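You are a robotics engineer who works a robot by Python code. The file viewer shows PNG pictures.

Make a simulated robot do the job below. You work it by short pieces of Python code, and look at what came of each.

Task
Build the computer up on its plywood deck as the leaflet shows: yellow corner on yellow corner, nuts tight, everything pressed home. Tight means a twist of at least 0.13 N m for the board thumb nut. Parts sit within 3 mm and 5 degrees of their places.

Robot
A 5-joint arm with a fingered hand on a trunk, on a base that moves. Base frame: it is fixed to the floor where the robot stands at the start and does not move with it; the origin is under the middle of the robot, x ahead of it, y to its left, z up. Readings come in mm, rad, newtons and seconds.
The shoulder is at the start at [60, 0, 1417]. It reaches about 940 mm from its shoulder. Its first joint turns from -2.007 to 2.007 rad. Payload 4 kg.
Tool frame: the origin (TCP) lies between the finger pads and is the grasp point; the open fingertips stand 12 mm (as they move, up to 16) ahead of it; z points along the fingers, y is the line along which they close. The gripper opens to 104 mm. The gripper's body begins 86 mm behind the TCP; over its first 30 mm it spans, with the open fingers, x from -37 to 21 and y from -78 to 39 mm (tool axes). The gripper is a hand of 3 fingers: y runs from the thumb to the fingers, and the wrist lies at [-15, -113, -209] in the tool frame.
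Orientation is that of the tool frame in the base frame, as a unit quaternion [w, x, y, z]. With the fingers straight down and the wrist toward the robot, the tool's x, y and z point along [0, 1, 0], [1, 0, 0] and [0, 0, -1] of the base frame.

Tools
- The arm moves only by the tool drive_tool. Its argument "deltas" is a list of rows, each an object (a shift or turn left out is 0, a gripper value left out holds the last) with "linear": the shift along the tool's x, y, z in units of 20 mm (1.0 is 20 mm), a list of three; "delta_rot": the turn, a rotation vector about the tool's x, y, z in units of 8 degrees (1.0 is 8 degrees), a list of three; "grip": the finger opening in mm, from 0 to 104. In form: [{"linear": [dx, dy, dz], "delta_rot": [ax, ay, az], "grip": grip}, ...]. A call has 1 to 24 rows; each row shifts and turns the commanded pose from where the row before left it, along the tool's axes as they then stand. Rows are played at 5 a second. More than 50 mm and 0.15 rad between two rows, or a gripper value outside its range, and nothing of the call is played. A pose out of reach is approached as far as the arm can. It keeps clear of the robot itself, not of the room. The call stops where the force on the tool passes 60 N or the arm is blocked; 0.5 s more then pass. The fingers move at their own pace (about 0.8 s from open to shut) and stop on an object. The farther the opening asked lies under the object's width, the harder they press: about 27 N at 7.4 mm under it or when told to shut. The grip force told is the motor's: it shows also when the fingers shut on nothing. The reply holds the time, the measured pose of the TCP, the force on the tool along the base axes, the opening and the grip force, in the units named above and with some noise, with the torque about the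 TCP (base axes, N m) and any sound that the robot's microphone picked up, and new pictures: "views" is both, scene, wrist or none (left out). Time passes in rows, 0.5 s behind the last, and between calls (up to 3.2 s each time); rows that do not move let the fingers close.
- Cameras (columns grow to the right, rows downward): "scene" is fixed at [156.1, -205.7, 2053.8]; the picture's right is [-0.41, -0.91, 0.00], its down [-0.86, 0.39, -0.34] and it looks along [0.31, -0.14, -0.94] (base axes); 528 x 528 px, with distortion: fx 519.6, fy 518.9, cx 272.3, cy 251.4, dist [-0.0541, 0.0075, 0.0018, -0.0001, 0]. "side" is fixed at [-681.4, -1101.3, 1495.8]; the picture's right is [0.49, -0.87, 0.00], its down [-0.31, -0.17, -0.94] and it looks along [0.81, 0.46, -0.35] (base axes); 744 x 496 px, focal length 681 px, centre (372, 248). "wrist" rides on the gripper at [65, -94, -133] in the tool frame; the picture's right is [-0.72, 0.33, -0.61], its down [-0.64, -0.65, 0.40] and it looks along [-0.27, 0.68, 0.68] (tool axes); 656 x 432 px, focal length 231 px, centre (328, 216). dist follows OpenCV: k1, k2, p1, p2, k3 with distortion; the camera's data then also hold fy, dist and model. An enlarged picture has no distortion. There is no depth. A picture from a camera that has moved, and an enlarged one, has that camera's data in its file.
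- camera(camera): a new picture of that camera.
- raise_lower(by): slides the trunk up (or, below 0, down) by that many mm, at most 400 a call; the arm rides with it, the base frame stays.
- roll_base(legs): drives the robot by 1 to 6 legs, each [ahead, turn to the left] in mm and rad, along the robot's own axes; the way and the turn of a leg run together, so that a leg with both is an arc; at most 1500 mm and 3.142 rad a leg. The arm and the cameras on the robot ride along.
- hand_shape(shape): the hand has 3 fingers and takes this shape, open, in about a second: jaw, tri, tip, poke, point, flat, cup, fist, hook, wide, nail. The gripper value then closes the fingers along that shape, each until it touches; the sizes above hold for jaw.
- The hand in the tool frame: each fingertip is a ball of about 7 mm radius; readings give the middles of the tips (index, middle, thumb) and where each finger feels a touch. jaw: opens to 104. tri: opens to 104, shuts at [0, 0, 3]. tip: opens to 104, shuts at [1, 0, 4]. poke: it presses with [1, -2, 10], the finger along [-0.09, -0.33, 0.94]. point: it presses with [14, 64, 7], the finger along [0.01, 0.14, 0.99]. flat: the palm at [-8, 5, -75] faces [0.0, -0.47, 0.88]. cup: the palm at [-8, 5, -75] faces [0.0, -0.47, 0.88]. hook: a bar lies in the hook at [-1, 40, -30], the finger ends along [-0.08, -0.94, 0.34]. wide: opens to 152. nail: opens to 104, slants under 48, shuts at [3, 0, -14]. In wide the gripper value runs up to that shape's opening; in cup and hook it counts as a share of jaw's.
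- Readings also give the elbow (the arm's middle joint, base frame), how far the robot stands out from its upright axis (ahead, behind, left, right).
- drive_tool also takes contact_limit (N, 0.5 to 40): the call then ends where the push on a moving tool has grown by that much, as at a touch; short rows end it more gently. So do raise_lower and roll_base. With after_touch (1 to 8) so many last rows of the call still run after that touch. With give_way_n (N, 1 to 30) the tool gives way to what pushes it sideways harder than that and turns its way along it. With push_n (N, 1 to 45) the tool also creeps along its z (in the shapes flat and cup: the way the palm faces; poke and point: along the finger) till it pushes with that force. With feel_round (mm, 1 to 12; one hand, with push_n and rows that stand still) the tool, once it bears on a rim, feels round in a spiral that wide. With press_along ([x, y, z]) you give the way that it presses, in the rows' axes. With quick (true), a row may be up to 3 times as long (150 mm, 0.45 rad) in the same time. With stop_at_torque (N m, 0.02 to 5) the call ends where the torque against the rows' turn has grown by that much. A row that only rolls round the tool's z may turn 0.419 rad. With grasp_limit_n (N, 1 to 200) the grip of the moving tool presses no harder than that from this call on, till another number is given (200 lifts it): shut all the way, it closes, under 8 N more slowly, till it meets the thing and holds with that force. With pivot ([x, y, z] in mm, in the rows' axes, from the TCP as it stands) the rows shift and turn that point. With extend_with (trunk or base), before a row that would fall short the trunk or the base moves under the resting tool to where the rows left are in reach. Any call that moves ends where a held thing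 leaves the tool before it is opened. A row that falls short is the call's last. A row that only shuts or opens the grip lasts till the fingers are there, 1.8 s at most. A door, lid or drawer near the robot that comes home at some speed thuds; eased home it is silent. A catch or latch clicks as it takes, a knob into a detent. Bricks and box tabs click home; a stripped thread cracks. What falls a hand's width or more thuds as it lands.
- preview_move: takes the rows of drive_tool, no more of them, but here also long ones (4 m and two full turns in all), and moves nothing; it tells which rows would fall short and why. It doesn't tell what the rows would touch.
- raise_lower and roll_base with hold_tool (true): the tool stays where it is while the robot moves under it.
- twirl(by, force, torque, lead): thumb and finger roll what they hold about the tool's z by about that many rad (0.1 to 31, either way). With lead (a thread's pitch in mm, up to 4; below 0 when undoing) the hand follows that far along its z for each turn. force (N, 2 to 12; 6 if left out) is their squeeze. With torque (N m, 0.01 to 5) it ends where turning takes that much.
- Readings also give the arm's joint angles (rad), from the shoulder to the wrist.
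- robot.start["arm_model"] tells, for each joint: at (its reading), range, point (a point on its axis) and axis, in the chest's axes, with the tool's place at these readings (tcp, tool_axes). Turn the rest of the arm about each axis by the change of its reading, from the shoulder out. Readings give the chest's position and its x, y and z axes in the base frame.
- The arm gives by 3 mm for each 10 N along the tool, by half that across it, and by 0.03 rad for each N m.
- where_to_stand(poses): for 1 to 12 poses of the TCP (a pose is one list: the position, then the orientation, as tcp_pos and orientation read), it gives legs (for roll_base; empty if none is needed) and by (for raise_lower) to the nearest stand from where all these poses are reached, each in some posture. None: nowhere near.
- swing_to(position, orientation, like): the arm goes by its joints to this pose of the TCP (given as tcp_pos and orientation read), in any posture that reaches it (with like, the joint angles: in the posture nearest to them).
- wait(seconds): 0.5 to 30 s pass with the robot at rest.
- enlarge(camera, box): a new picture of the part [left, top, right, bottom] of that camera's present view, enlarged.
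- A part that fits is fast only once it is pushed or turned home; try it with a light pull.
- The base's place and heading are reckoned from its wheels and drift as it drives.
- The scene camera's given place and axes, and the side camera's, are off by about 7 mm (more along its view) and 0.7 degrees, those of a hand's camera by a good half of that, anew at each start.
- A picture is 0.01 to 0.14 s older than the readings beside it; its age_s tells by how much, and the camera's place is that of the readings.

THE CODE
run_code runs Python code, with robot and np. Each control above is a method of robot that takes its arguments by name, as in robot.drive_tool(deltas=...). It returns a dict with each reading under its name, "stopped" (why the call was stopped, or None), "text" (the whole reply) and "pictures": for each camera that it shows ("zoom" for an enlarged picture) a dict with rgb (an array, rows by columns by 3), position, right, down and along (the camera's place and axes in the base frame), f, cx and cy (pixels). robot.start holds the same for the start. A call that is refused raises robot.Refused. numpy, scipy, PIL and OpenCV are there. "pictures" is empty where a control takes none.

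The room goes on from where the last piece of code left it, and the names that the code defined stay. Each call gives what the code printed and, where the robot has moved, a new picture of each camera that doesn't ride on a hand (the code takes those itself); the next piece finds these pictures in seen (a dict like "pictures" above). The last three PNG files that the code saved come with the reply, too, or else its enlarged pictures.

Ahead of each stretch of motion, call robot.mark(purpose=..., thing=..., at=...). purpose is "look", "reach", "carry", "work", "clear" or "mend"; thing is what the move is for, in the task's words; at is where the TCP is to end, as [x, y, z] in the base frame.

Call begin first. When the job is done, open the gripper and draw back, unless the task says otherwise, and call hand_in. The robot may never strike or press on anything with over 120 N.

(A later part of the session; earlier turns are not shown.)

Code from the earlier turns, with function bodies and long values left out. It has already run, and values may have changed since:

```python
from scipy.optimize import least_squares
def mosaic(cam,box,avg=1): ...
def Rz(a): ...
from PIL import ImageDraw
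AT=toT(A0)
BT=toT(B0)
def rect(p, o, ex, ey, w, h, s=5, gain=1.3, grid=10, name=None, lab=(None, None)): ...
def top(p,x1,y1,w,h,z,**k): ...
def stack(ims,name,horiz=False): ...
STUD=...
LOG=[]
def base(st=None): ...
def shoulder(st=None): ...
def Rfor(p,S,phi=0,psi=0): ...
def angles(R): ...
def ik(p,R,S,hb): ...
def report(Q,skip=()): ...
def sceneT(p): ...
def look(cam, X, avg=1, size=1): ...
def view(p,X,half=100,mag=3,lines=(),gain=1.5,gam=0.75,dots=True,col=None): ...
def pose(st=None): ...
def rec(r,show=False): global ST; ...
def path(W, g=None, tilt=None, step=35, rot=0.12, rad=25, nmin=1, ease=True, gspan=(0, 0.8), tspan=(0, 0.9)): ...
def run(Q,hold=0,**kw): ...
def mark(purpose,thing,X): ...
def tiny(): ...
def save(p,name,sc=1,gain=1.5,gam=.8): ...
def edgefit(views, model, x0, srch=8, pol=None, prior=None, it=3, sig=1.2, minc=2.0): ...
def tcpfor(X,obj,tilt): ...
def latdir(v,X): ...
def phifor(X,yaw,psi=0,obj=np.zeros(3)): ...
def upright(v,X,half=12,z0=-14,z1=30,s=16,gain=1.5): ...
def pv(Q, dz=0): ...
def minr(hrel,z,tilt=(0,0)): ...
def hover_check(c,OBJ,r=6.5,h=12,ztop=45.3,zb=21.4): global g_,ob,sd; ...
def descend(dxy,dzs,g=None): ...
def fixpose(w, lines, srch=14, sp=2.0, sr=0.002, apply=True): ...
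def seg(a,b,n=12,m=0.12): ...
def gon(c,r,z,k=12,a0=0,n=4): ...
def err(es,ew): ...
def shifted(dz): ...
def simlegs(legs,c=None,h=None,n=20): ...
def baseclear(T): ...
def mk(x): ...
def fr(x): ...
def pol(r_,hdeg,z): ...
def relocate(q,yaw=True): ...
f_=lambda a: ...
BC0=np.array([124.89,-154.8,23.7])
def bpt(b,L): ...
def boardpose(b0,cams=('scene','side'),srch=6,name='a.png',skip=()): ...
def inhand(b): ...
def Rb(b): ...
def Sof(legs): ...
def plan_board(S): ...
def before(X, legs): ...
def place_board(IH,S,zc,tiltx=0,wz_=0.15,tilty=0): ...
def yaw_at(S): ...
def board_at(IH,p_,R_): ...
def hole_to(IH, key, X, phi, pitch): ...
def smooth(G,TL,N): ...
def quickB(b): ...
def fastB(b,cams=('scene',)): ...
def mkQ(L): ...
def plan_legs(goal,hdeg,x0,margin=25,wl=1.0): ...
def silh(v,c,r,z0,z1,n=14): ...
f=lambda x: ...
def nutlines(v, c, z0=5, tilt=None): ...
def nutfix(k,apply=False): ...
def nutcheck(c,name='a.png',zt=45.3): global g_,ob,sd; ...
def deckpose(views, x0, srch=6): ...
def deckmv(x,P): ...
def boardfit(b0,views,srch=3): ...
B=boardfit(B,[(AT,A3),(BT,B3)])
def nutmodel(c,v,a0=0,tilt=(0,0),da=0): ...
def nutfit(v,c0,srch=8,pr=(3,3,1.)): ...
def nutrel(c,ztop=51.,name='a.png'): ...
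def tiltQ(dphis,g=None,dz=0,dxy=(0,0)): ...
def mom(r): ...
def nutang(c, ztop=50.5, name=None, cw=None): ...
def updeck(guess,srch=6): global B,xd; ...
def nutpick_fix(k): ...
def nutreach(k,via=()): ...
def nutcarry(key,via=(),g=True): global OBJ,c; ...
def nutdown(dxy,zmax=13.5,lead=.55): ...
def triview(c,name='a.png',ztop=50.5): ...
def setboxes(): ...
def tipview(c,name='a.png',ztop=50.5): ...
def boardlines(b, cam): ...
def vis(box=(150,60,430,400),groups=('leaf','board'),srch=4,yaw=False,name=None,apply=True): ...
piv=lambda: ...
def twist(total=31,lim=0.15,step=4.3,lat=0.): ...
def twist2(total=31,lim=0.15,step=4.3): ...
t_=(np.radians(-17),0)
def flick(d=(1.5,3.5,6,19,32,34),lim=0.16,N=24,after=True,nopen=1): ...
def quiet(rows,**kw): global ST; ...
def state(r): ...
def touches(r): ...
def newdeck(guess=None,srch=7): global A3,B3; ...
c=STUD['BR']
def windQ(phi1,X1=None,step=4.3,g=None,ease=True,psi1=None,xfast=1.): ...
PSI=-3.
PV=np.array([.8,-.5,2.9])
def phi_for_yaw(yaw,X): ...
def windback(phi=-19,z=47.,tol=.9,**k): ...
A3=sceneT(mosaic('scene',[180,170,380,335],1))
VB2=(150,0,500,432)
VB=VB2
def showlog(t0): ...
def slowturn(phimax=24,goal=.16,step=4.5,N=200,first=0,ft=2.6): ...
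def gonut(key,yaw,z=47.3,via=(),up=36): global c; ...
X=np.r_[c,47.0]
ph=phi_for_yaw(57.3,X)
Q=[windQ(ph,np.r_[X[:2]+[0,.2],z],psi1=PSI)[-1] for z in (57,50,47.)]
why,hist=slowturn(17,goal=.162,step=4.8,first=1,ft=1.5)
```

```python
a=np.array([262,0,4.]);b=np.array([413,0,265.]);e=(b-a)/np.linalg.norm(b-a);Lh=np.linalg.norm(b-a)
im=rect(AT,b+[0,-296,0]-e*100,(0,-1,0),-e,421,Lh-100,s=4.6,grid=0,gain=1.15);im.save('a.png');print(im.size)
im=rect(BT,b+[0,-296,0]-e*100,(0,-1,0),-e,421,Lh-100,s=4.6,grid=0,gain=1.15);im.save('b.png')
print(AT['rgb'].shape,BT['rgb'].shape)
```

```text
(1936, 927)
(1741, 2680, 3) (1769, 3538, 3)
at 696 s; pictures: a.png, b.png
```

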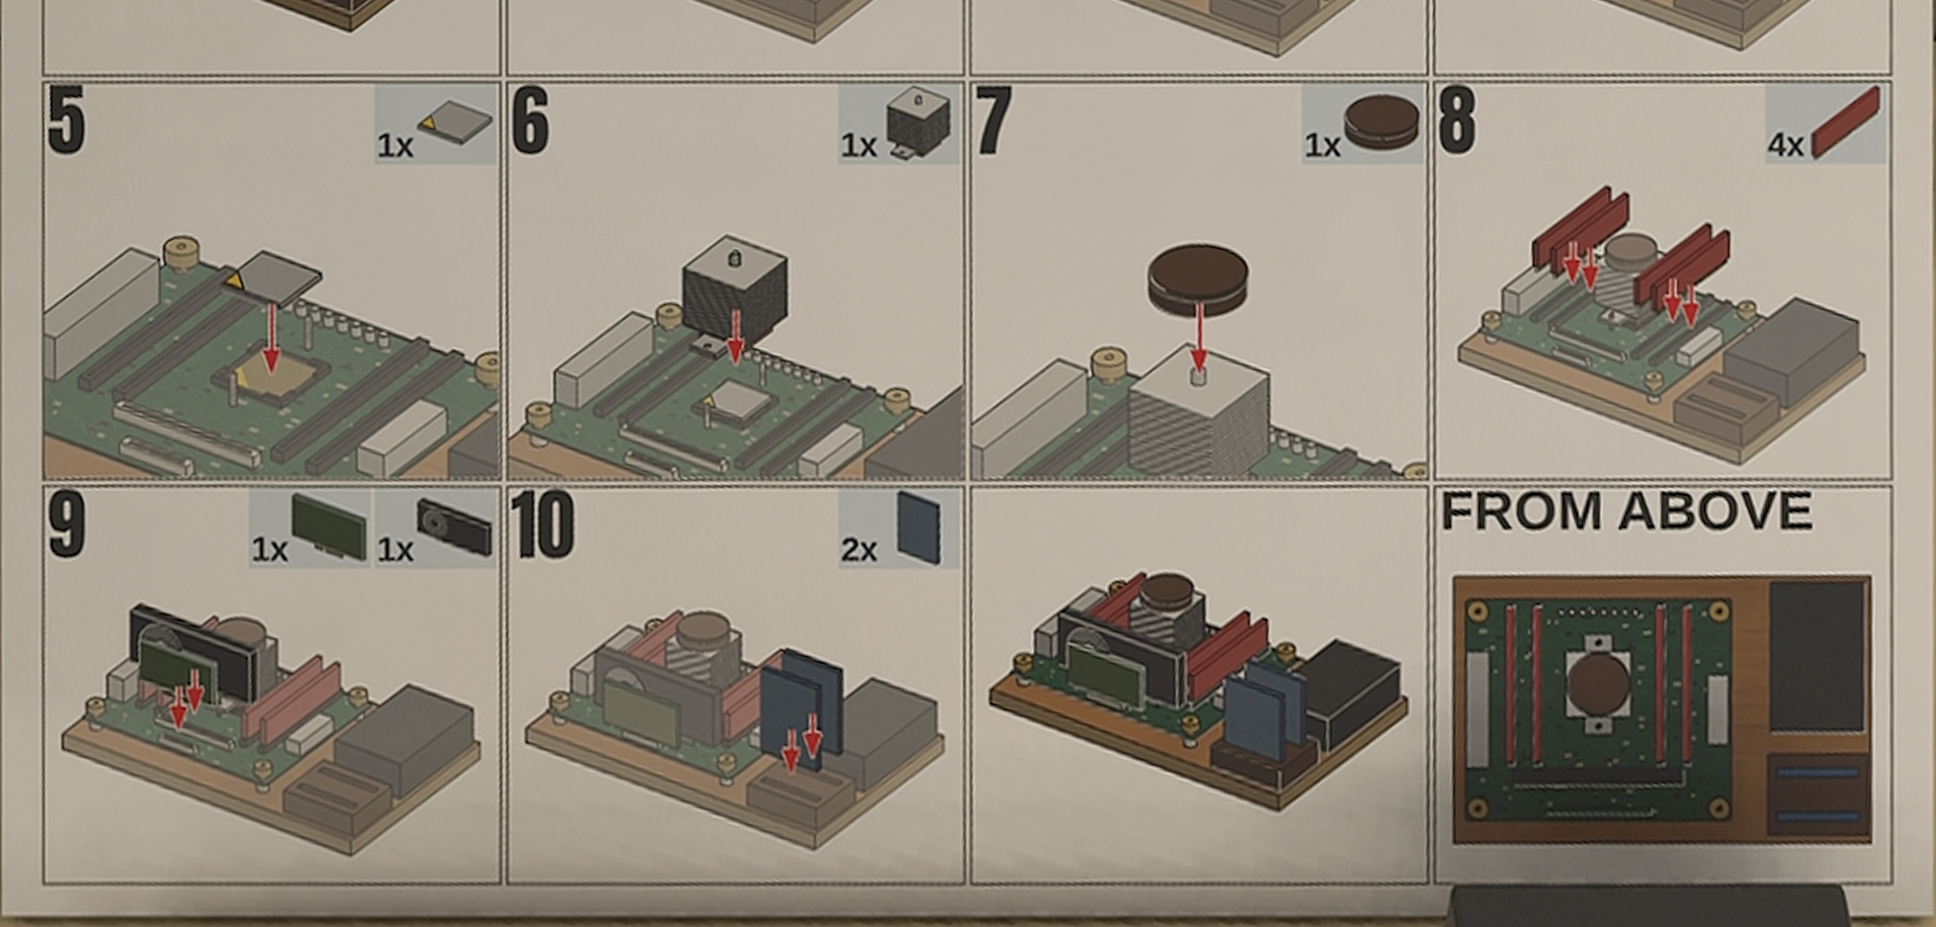

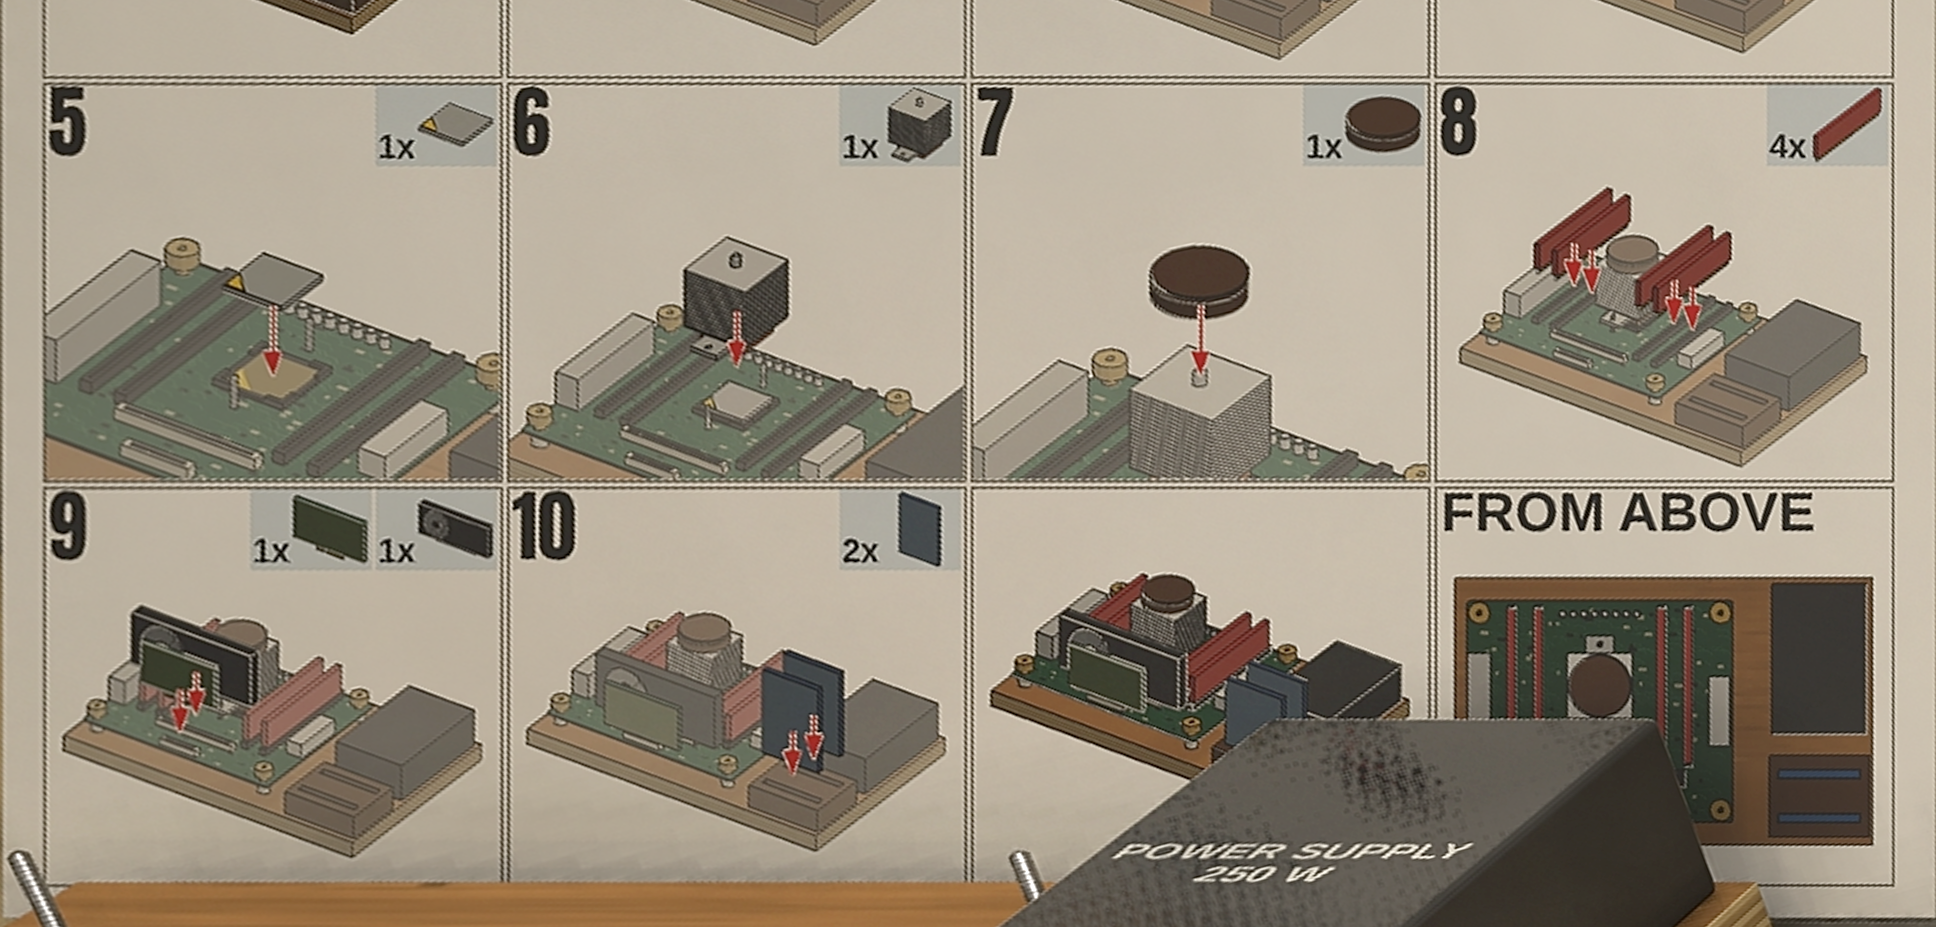

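```python
SK=bpt(B,[21,-.7,0]);print(SK)
a1=top(A3,SK[0]+45,SK[1]+32,64,90,40.6,s=11,grid=10)
CP=np.array([287,-239.5,16.3]);sc=look('scene',CP,avg=3);sd=look('side',CP,avg=3)
a2=top(sc,CP[0]+45,CP[1]+32,64,90,16.3,s=11,grid=10)
stack([a1,a2],'a.png',True)
s2=look('side',SK+[0,0,5],avg=3)
stack([view(s2,SK+[0,0,5],150,3),view(sd,CP,150,3)],'b.png',True)
```

```text
[ 152.61 -462.7    35.6 ]
at 696 s; pictures: a.png, b.png
```

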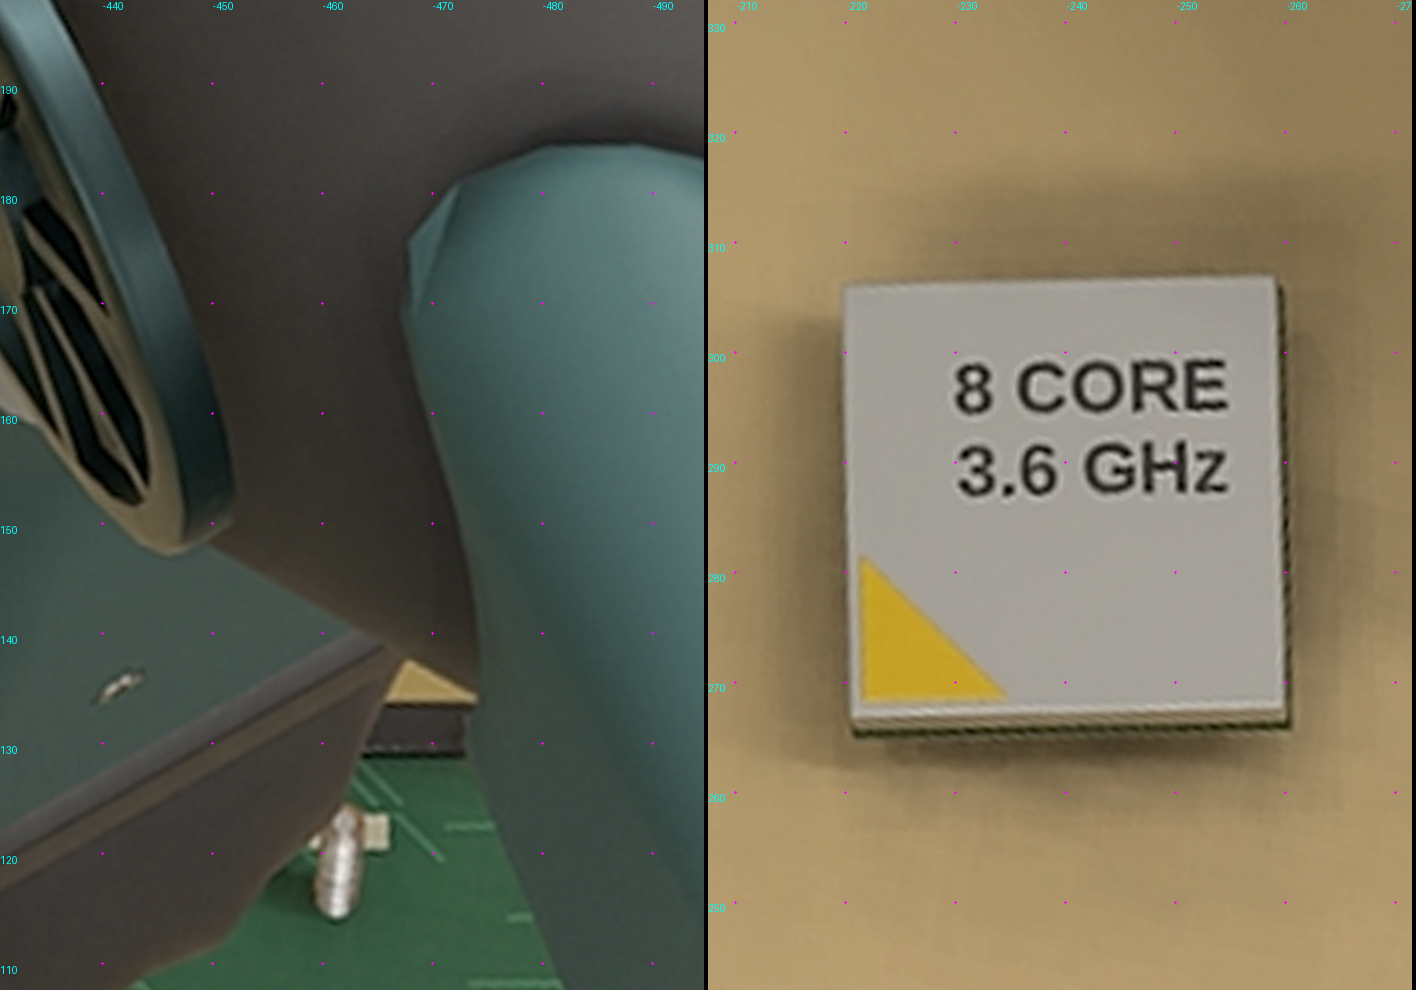

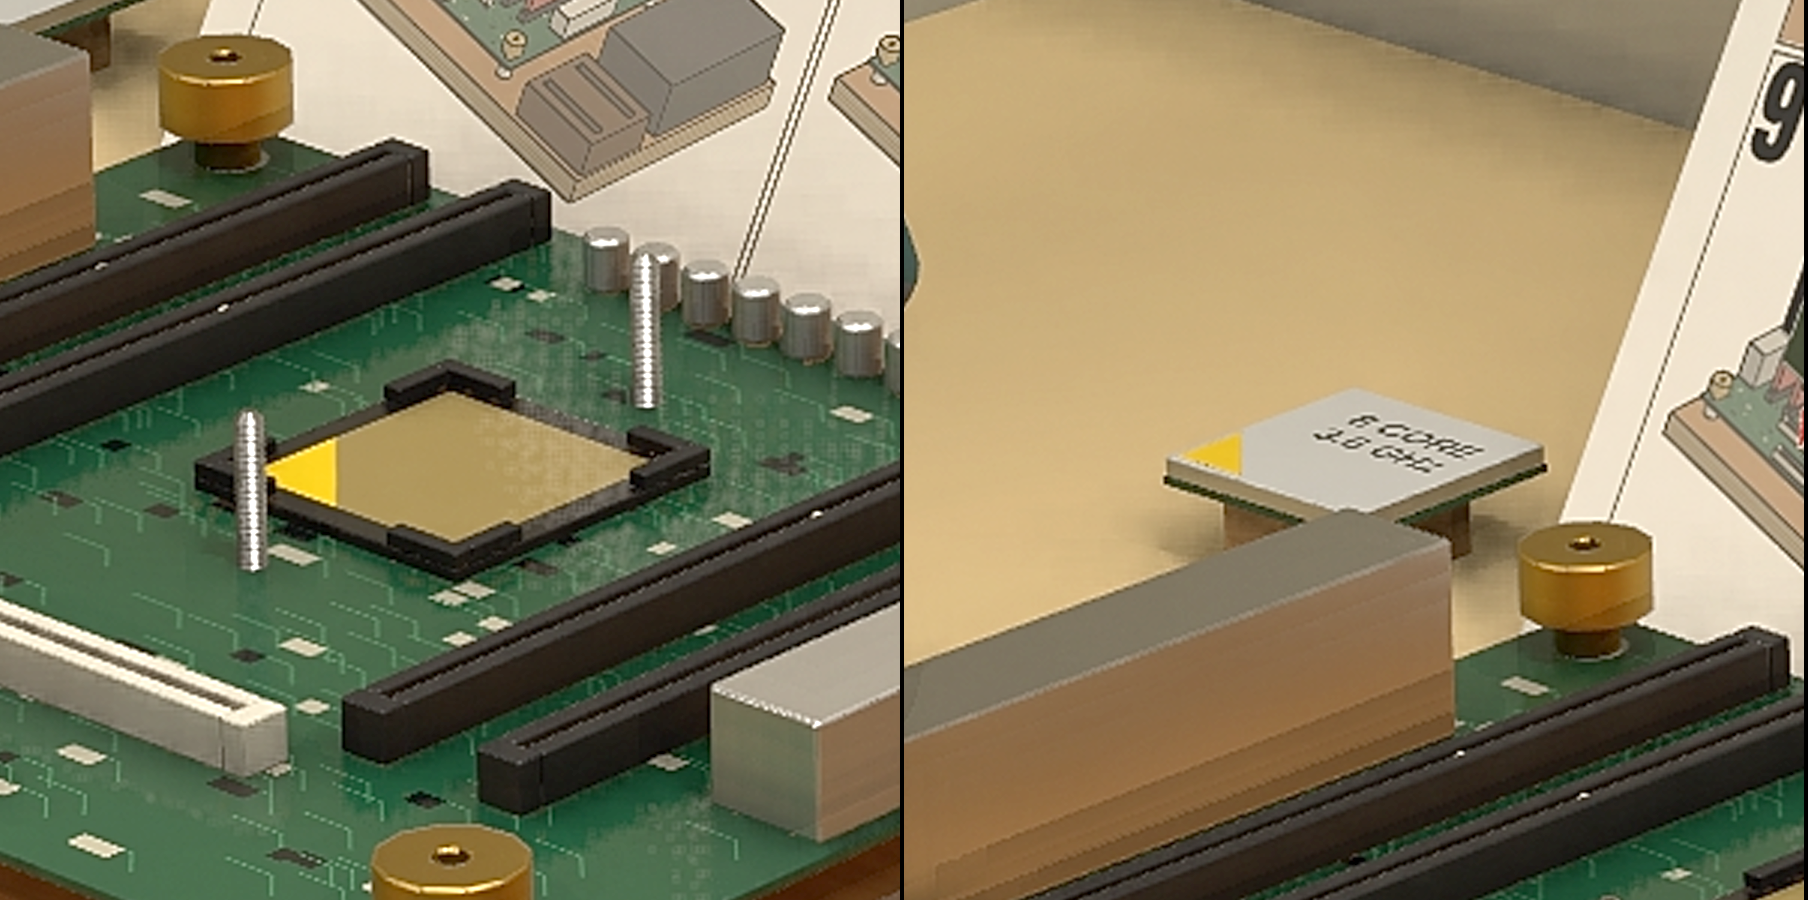

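```python
print(BC0)
S0_=BC0+[21,-.7,0]
a1=top(AT,S0_[0]+45,S0_[1]+32,64,90,23.7+5,s=12,grid=10,gain=1.8)
a2=top(AT,S0_[0]+45,S0_[1]+32,64,90,23.7+2,s=12,grid=10,gain=1.8)
stack([a1,a2],'a.png',True)
def sq(c,h,z,yaw=0,n=10,m=.1,hy=None):
    hy=h if hy is None else hy
    V=[np.r_[np.array(c[:2])+Rz(yaw)[:2,:2]@np.array(v),z] for v in [(-h,-hy),(h,-hy),(h,hy),(-h,hy),(-h,-hy)]]
    return [seg(V[i],V[i+1],n,m) for i in range(4)]
x,inf=edgefit([AT],lambda x,vi:sq(x[:2],x[3],25.7,x[2]/100,m=.3),np.r_[S0_[:2],0,19],srch=4);print('pad',x,x[:2]-BC0[:2],inf)
x,inf=edgefit([AT,BT],lambda x,vi:sq(x[:2],x[3],x[4],x[2]/100,m=.3),np.r_[x,25.7],srch=4);print('pad',x,x[:2]-BC0[:2],inf)
x,inf=edgefit([sc,sd],lambda x,vi:sq(x[:2],x[3],x[4],x[2]/100,m=.15),np.r_[287,-239.5,1.7,19.6,16.3],srch=4);print('cpu',x,inf)
```

```text
[ 124.89 -154.8    23.7 ]
pad [ 146.94 -154.67   -0.05   18.84] [22.05  0.13] (40, 40, 0.02)
pad [ 146.95 -154.64   -0.09   18.84   25.65] [22.06  0.16] (80, 80, 0.06)
cpu [ 286.78 -239.75    2.04   19.76   16.23] (80, 77, 0.22)
at 696 s; pictures: a.png
```

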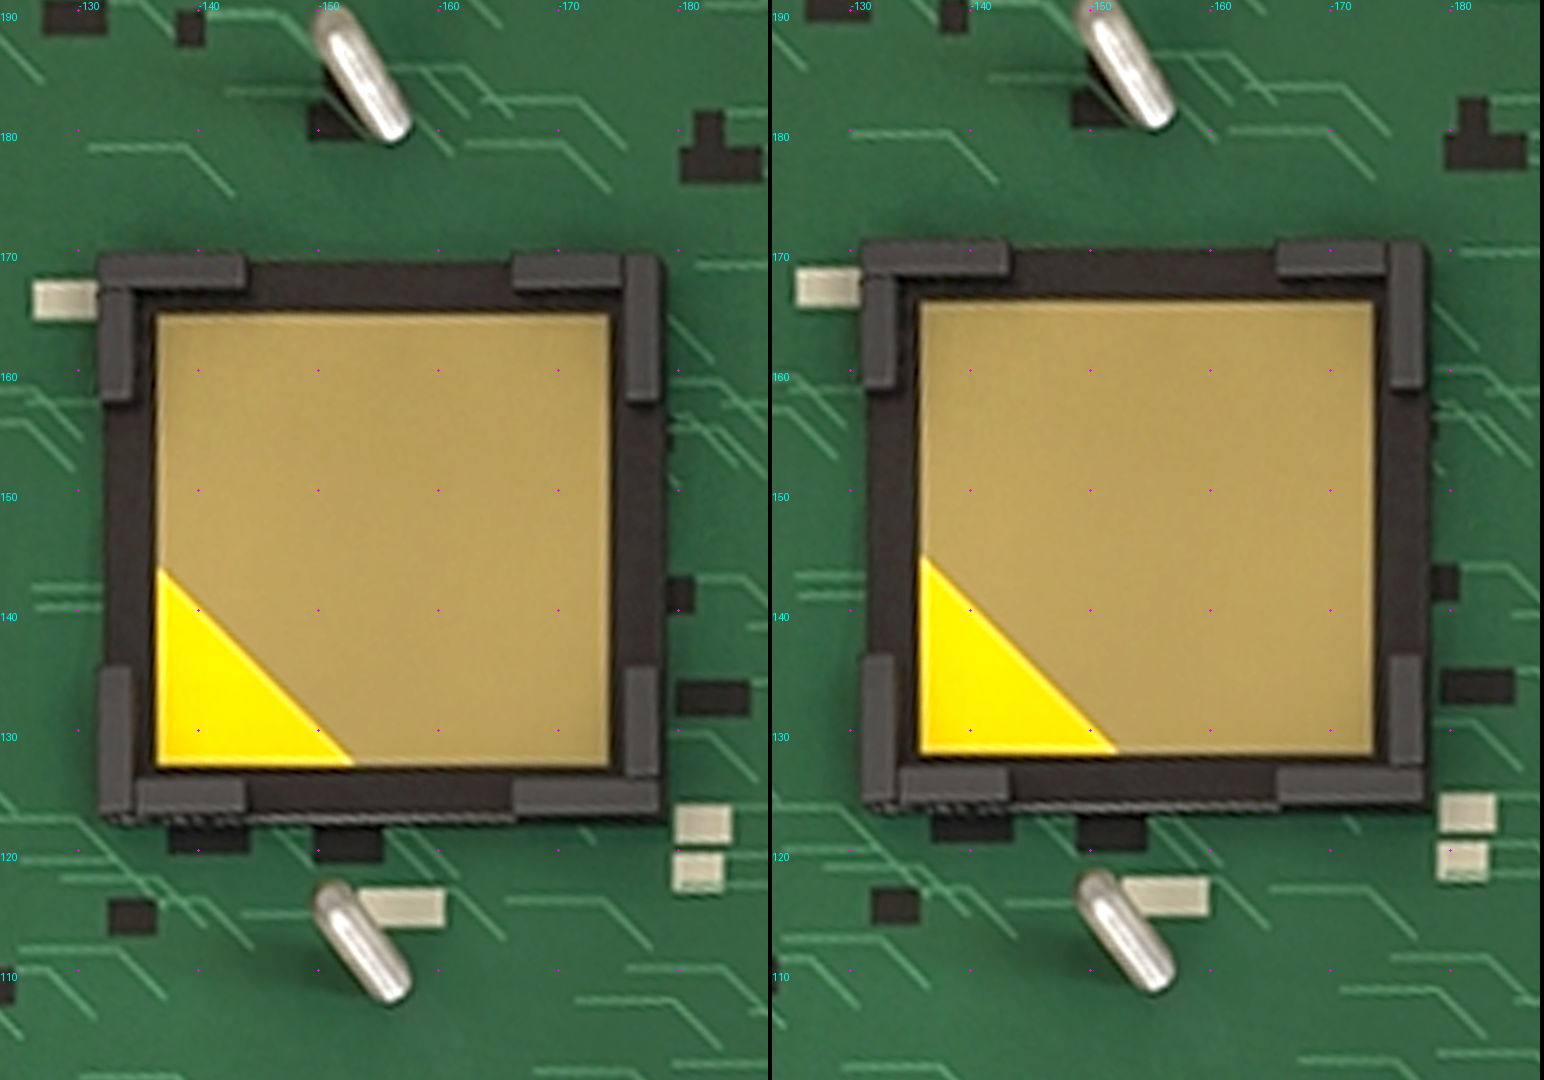

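```python
cb,hb=base();print(cb,np.degrees(hb),ST['stands out'])
s_=sceneT(mosaic('scene',[150,200,528,528],1))
im=top(s_,300,-100,1000,1000,-560,s=1.1,grid=100,gain=1.6)
d=ImageDraw.Draw(im)
for r_ in (286,326):
    x=(-100-cb[1])*1.1;y=(300-cb[0])*1.1;d.ellipse([x-r_*1.1,y-r_*1.1,x+r_*1.1,y+r_*1.1],outline=(255,0,255))
im.save('a.png')
save(robot.start['pictures']['side'],'b.png',2)
print([ (l['time_s'],l['stands out']) for l in LOG[:3]],robot.start['stands out'])
```

```text
[-344.69 -609.18  516.3 ] -19.98412026298184 [327.0, 286.0, 411.0, 326.0]
[(0.9, [286.0, 286.0, 326.0, 405.0]), (5.8, [286.0, 286.0, 326.0, 405.0]), (10.9, [421.0, 286.0, 465.0, 326.0])] [286.0, 286.0, 326.0, 405.0]
at 696 s; pictures: a.png, b.png
```

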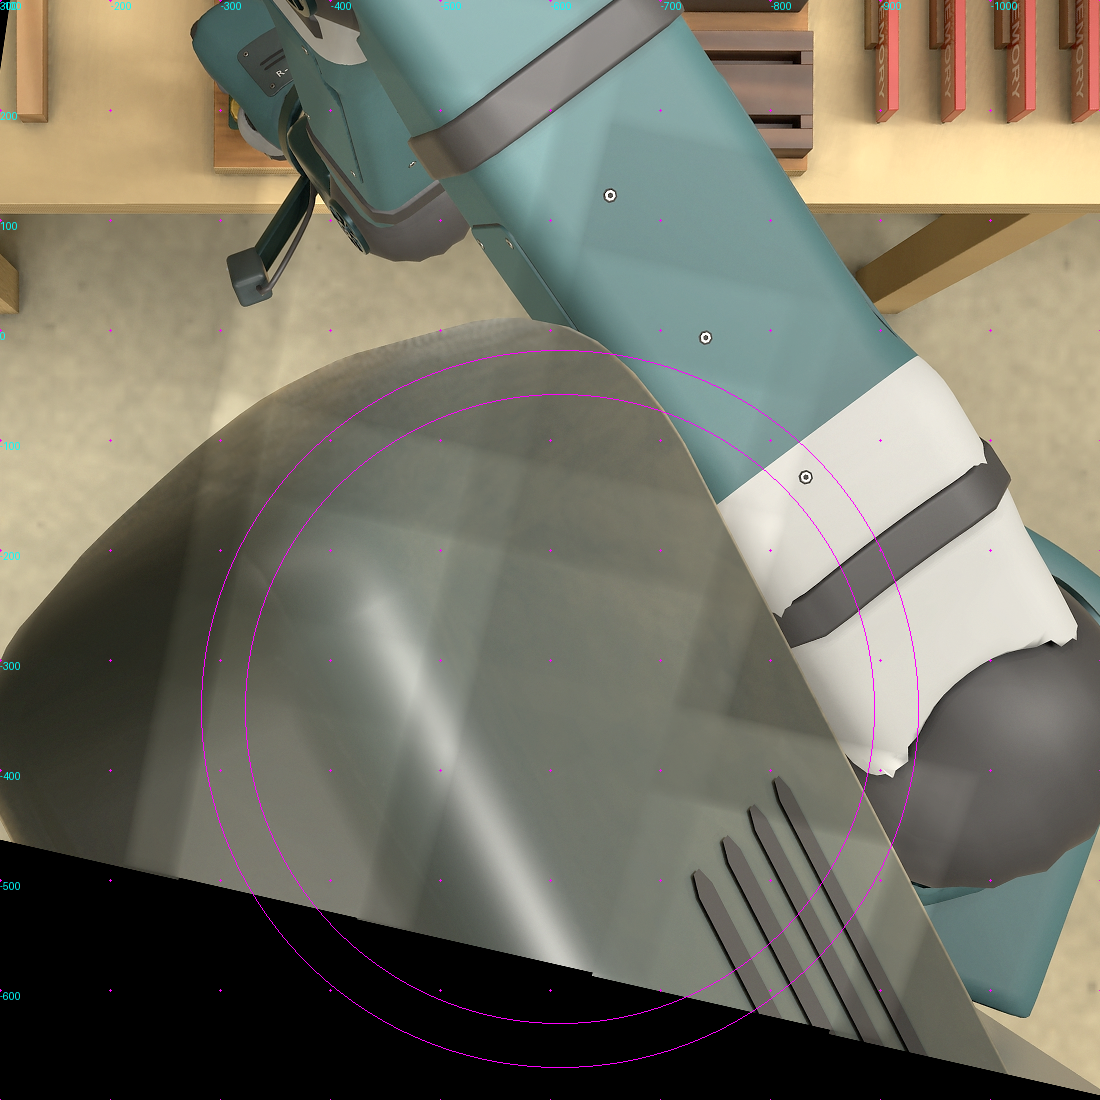

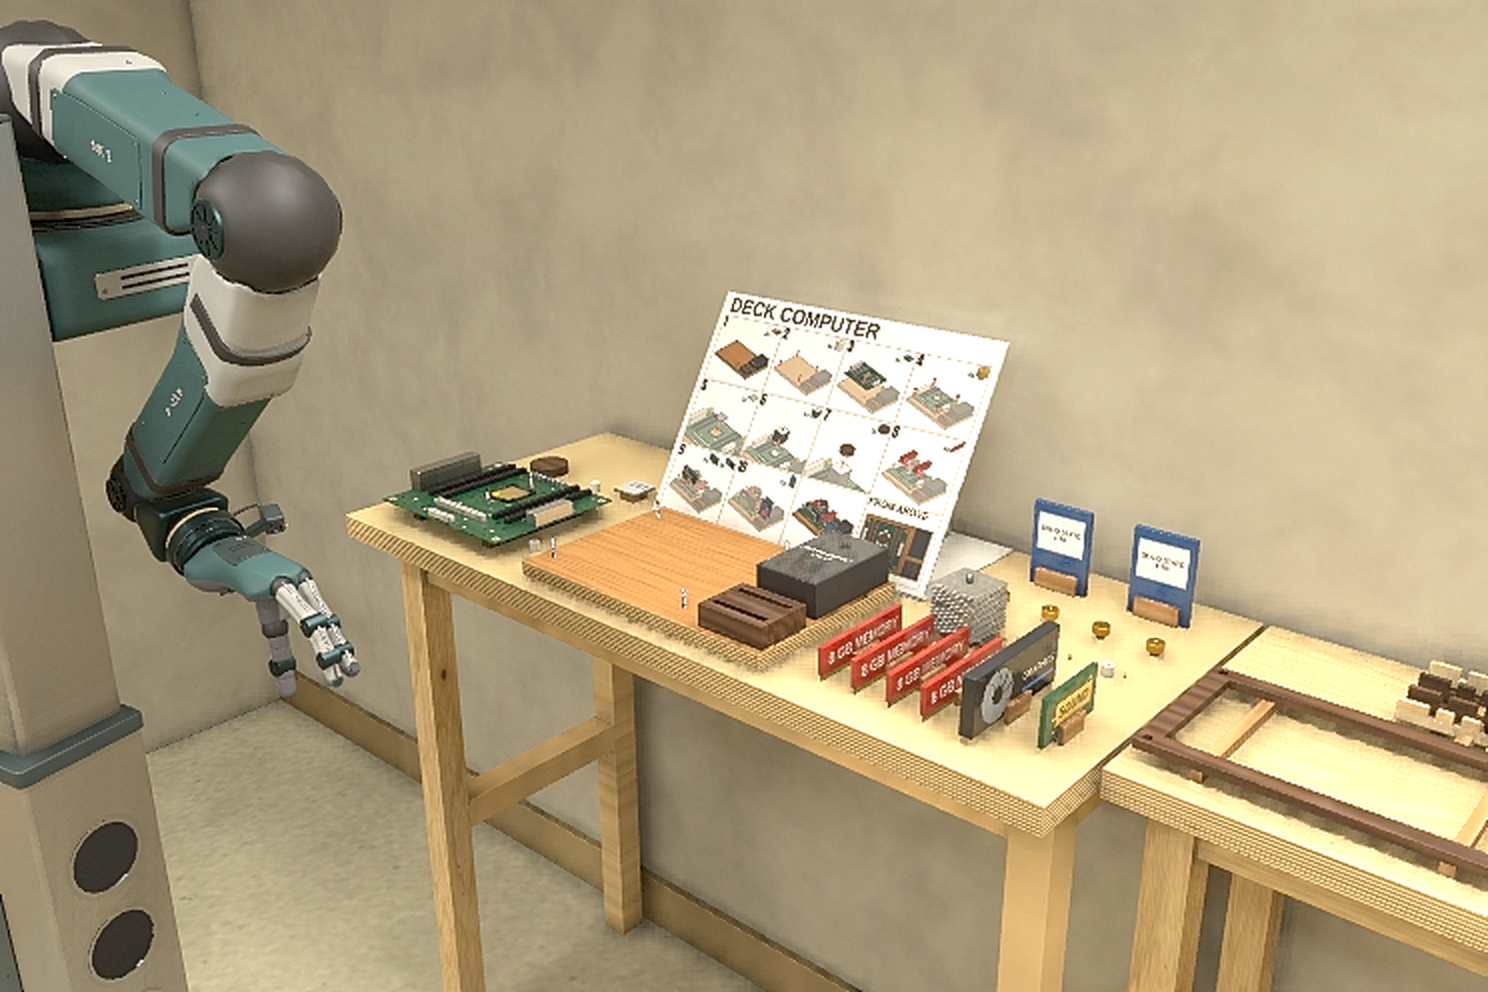

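```python
last=None
for l in LOG:
    cb_,hb_=base(l)
    if last is None or np.linalg.norm(cb_[:2]-last[:2])>15 or abs(hb_-last[2])>.05:
        last=np.r_[cb_[:2],hb_];o=[]
        for P in ([58,-955],[58,-1000],[58,-68],[58,-26]):
            o.append((Rz(-hb_)[:2,:2]@(np.array(P)-cb_[:2])).round())
        o=min(o,key=np.linalg.norm)
        print(l['time_s'],cb_.round(),round(np.degrees(hb_)),'nearest leg in base axes',o,round(np.linalg.norm(o)),l['stopped'])
print(robot.start['text'][:2500])
```

```text
0.9 [-442. -247.  559.] 10 nearest leg in base axes [524.  88.] 531 None
5.8 [-327. -431.  557.] -58 nearest leg in base axes [-105.  519.] 530 None
83.7 [140. 389. 518.] -112 nearest leg in base axes [416.  78.] 423 None
119.0 [119. 377. 518.] -148 nearest leg in base axes [268. 307.] 408 None
125.8 [143. 391. 517.] -148 nearest leg in base axes [296. 307.] 426 None
164.2 [-344. -609.  518.] -20 nearest leg in base axes [ 496. -188.] 530 None
time_s: 0.0
tcp_pos: [19.2, -283.6, 954.6]
orientation: [0.244, 0.963, -0.111, -0.008]
force: [0.2, 0.3, 1.1]
moment: [-0.01, 0.03, -0.01]
finger_gap: 103.6
grip_force: 0.0
shape: jaw
fingertips: [[6.1, 57.8, 3.5], [-11.0, 58.2, 4.2], [0.5, -58.8, 2.6]]
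joint angles: [1.773, 1.681, 0.0, 2.332, 0.0, -2.011, 0.044]
elbow: [-9.3, -327.5, 1344.0]
trunk travel left (down, up): [-930.0, 60.0]
robot x, y, heading: [0.3, 1.4, 0.0]
stands out: [286.0, 286.0, 326.0, 405.0]
chest position: [0.0, -0.4, 1418.1]
chest axes: [[1.0, 0.0, 0.0], [0.0, 1.0, 0.0], [0.0, 0.0, 1.0]]
at 696 s; pictures: none, as the robot has not moved
```

```python
import collections
D=collections.defaultdict(list)
for l in LOG:
    t=np.array(l['fingertips'])
    if l['grip_force']<1: D[(l['shape'],int(round((t[0,1]-t[2,1]-15)/8))*8)].append(np.r_[t.ravel(),l['finger_gap']])
for k in sorted(D): print(k,len(D[k]),np.mean(D[k],0).round(1))
CPU=np.array([286.78,-239.75,16.23]);CPUYAW=1.17;SK=bpt(B,[22.05,.15,2]);print(SK,B)
PC=np.array([0.3,-.6,3.5])
def solve(S,X,yaw,obj,psi=0):
    def tc(ph):
        p_=np.array(X,float)
        for i in range(5): p_=np.array(X,float)-Rfor(p_,S,ph,psi)@obj
        return p_
    from scipy.optimize import brentq
    ph=brentq(lambda ph:(angles(Rfor(tc(ph),S,ph,psi))[0]-np.radians(yaw)+np.pi)%(2*np.pi)-np.pi,-1.45,1.45);p_=tc(ph)
    return ph,p_,Rfor(p_,S,ph,psi)
for S in ([-192,-890,426],[-195,-905,426],[-200,-920,400],[-185,-870,450]):
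    S=np.array(S,float);o=[]
    for X_,yw in ((CPU,90+CPUYAW),(SK+[0,0,5],90+B[5])):
        ph,p_,R_=solve(S,X_,yw,PC);k=ik(p_,R_,S,np.radians(-20));o+=[round(np.degrees(ph),1),None if k is None else (k[0].round(2),round(k[2]))]
    print(S,o)
```

```text
('tip', 8) 1 [  2.7   4.8   0.1  -8.4  -3.7 -49.8  -1.1 -19.5   2.5  18.3]
('tip', 16) 6 [  2.2  15.9   3.8  -8.5  -2.9 -49.6  -2.7 -17.7   2.8  20. ]
('tip', 24) 72 [  0.5  18.7   4.   -8.6  -3.8 -47.8  -0.3 -19.5   3.   23.7]
('tip', 32) 8 [ -0.1  21.    3.7  -8.7  -3.9 -47.3  -0.9 -24.2   3.   29.8]
('tip', 104) 5 [  0.8  57.8   2.9  -9.4  -3.6 -43.8   0.1 -58.9   2.3 101.2]
('tri', 24) 7 [  8.2  19.1   4.   -8.6  19.3   3.7   0.2 -20.    2.7  25.4]
('tri', 32) 10 [  8.8  22.5   4.   -8.9  22.    3.6   0.  -23.3   3.4  29.9]
('tri', 96) 3 [  7.3  54.9   3.8  -9.7  53.4   4.5   0.4 -56.7   2.4  95. ]
[ 153.67 -461.86   37.6 ] [ 131.62 -461.81   35.6     0.      0.     -0.53]
[-192. -890.  426.] [np.float64(-33.6), (array([-1.31,  1.65,  0.48,  0.16, -0.83]), 692), np.float64(-33.9), (array([-1.27,  1.01,  1.98, -0.7 , -0.84]), 443)]
[-195. -905.  426.] [np.float64(-33.0), None, np.float64(-33.1), (array([-1.28,  1.02,  1.93, -0.65, -0.82]), 456)]
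[-200. -920.  400.] [np.float64(-32.6), None, np.float64(-32.5), (array([-1.29,  0.96,  1.92, -0.57, -0.81]), 460)]
[-185. -870.  450.] [np.float64(-34.1), (array([-1.3 ,  1.6 ,  0.67,  0.02, -0.84]), 680), np.float64(-34.8), (array([-1.26,  1.08,  2.01, -0.8 , -0.86]), 436)]
at 696 s; pictures: none, as the robot has not moved
```

```python
legs=plan_legs(np.array([-246,-870.]),0,[[120,-1.3],[170,1.6]],margin=28)
T_=simlegs(legs);cb,hb=base();p0=pose()[0];rel=Rz(-hb)[:2,:2]@(p0[:2]-cb[:2])
print(np.array([t[:2]+Rz(t[2])[:2,:2]@rel for t in T_[::4]]).round(),np.degrees(T_[::4,2]).round())
```

```text
[[314.4, -1.7225], [2.1, 2.0712]] end [-246.01 -869.88] -0.0050819467700812995 {'legL': 383, 'legR': 28, 'bin': 1004, 'wall': 385} xmin -330.1613521510835
[[   83.  -398.]
 [  183.  -586.]
 [  214.  -796.]
 [  173. -1005.]
 [   63. -1188.]
 [  -14. -1273.]
 [  129. -1145.]
 [  208.  -971.]
 [  211.  -779.]
 [  136.  -603.]] [ -25.  -45.  -64.  -84. -104. -113.  -89.  -65.  -42.  -18.]
at 696 s; pictures: none, as the robot has not moved
```

```python
def legs3(goal,hdeg,d1=40,d3=40,x0=(-.8,200)):
    h0=base()[1]
    def mk(x): return [[d1,x[0]],[x[1],0],[d3,np.radians(hdeg)-h0-x[0]]]
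    s_=least_squares(lambda x:simlegs(mk(x))[-1,:2]-goal,x0);L=[[round(float(a),1),round(float(b),4)] for a,b in mk(s_.x)]
    T=simlegs(L);print(L,'end',T[-1,:2],np.degrees(T[-1,2]),baseclear(T));return L
legs=legs3(np.array([-246,-866.]),-5)
p0=pose()[0];G=p0+[0,0,85]
mark('clear','board thumb nut',G)
Q=path([p0+[0,0,25],G],g=52,tilt=(np.radians(-10),0),step=36,rad=10,gspan=(.3,.9),tspan=(.25,1));report(Q[1:]);print(pv(Q))
run(Q)
mark('reach','processor',CPU+[0,0,4])
r=rec(robot.roll_base(legs=legs));print(base(),shoulder())
q=vis(VB2,srch=16,yaw=True,name='w.png');print(base(),shoulder())
```

```text
[[40.0, -1.003], [208.3, 0.0], [40.0, 1.2645]] end [-246.01 -865.97] -5.0012739203106795 {'legL': 387, 'legR': 31, 'bin': 999, 'wall': 406}
rows 5 clear (19.6, 'io', 1, 0) | q (array([-1.02,  0.9 ,  2.2 , -0.8 , -0.29]), array([-0.99,  1.05,  2.27, -0.69,  0.02]), 382)
every row is in reach
T [  47.55 -356.21  135.9 ] ypp [ 51.67 -10.02  -0.23] F [-0.31 -0.56 -0.2 ] gap 50.2 gf 0.0
T [  59.68 -517.37  135.97] ypp [ 66.96 -10.08  -0.16] F [0.61 0.01 0.6 ] gap 50.2 gf 0.0
(array([-250.31, -865.54,  517.1 ]), np.float64(-0.08159036134415393)) [-190.94 -870.12  517.1 ]
n 63 inl 63 med px 0.31 sd [0.13 0.2  0.27] [0.04 0.04 0.02]
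moved [ 6.48 -4.85 -1.01] [-0.01  0.21 -0.11] S [-185.14 -874.48  516.09]
(array([-244.5 , -869.79,  516.09]), np.float64(-0.08351190326405938)) [-185.14 -874.48  516.09]
at 705 s; pictures: scene, side, w.png
```

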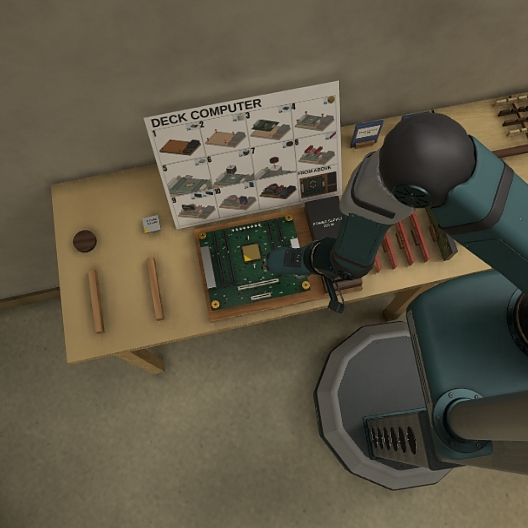

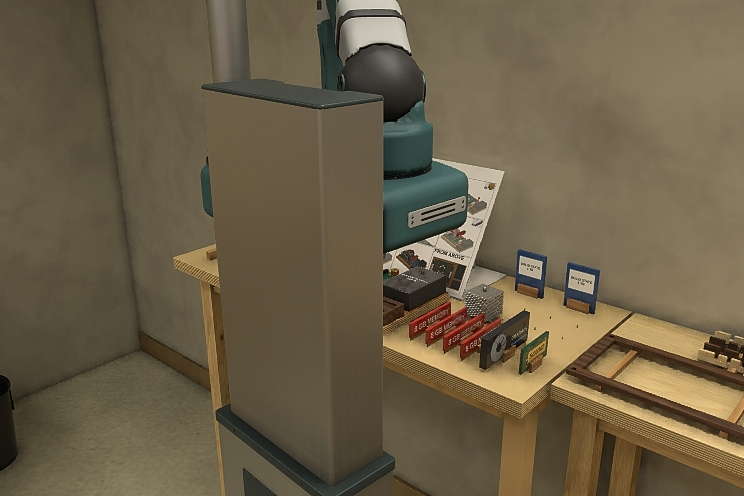

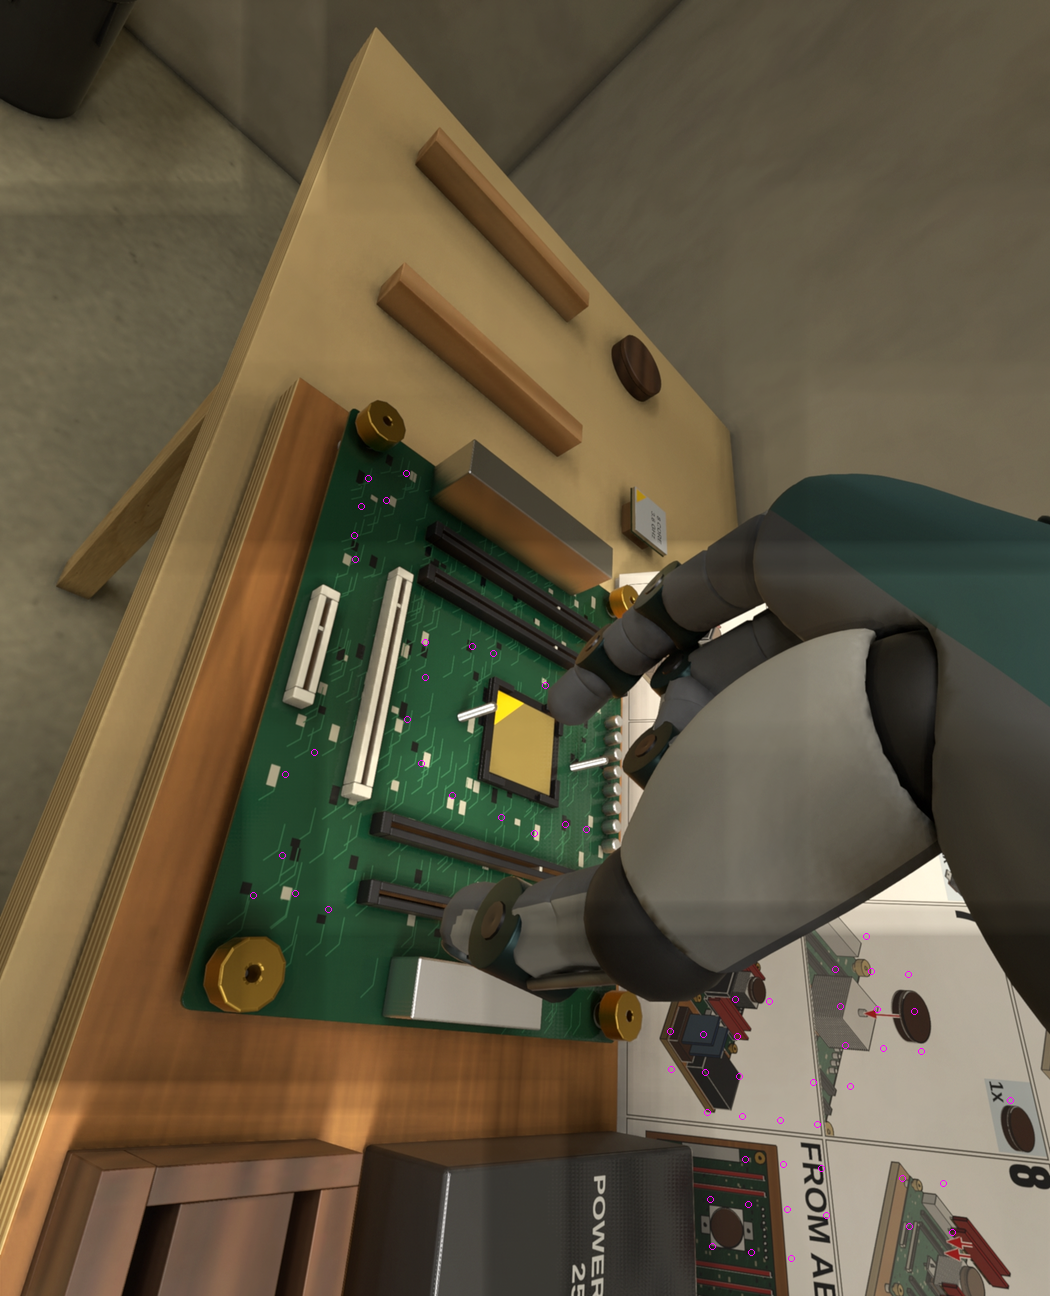

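```python
W705=q;A705=sceneT(mosaic('scene',[180,170,380,335],2))
S=shoulder();Sl=S-[0,0,75]
Xp=CPU+[0,0,.4]
ph,Gp,Rp=solve(Sl,Xp,90+CPUYAW,PC);print(np.degrees(ph),Gp,ik(Gp,Rp,Sl,base()[1]))
ph2,G2,R2=solve(Sl,SK+[0,0,5],90+B[5],PC);print(np.degrees(ph2))
G=Gp+[0,0,75+22];t_=(ph,0)
mark('reach','processor',Gp)
Q=path([G],g=52,tilt=t_,step=38,rot=.13);report(Q);print(pv(Q))
run(Q,hold=1)
r=rec(robot.raise_lower(by=-75))
q=vis(VB2,srch=8,name='w.png');print(pose()[0]+pose()[1]@PC-Xp,np.degrees(angles(pose()[1])))
```

```text
Traceback (most recent call last):
  File "code201", line 1, in <module>
    W705=q;A705=sceneT(mosaic('scene',[180,170,380,335],2))
                ~~~~~~^^^^^^^^^^^^^^^^^^^^^^^^^^^^^^^^^^^^^
  File "code18", line 4, in sceneT
    def sceneT(p): return toT(adj(p,XS))
                          ~~~^^^^^^^^^^^
  File "code10", line 4, in toT
    q=dict(p);R=Rz(-TH);q['position']=SC*R@(np.array(p['position'])-P['tFL'])
                                                                    ~^^^^^^^
TypeError: list indices must be integers or slices, not str
at 705 s; pictures: 3784_zoom.png, 3785_zoom.png, 3786_zoom.png
```

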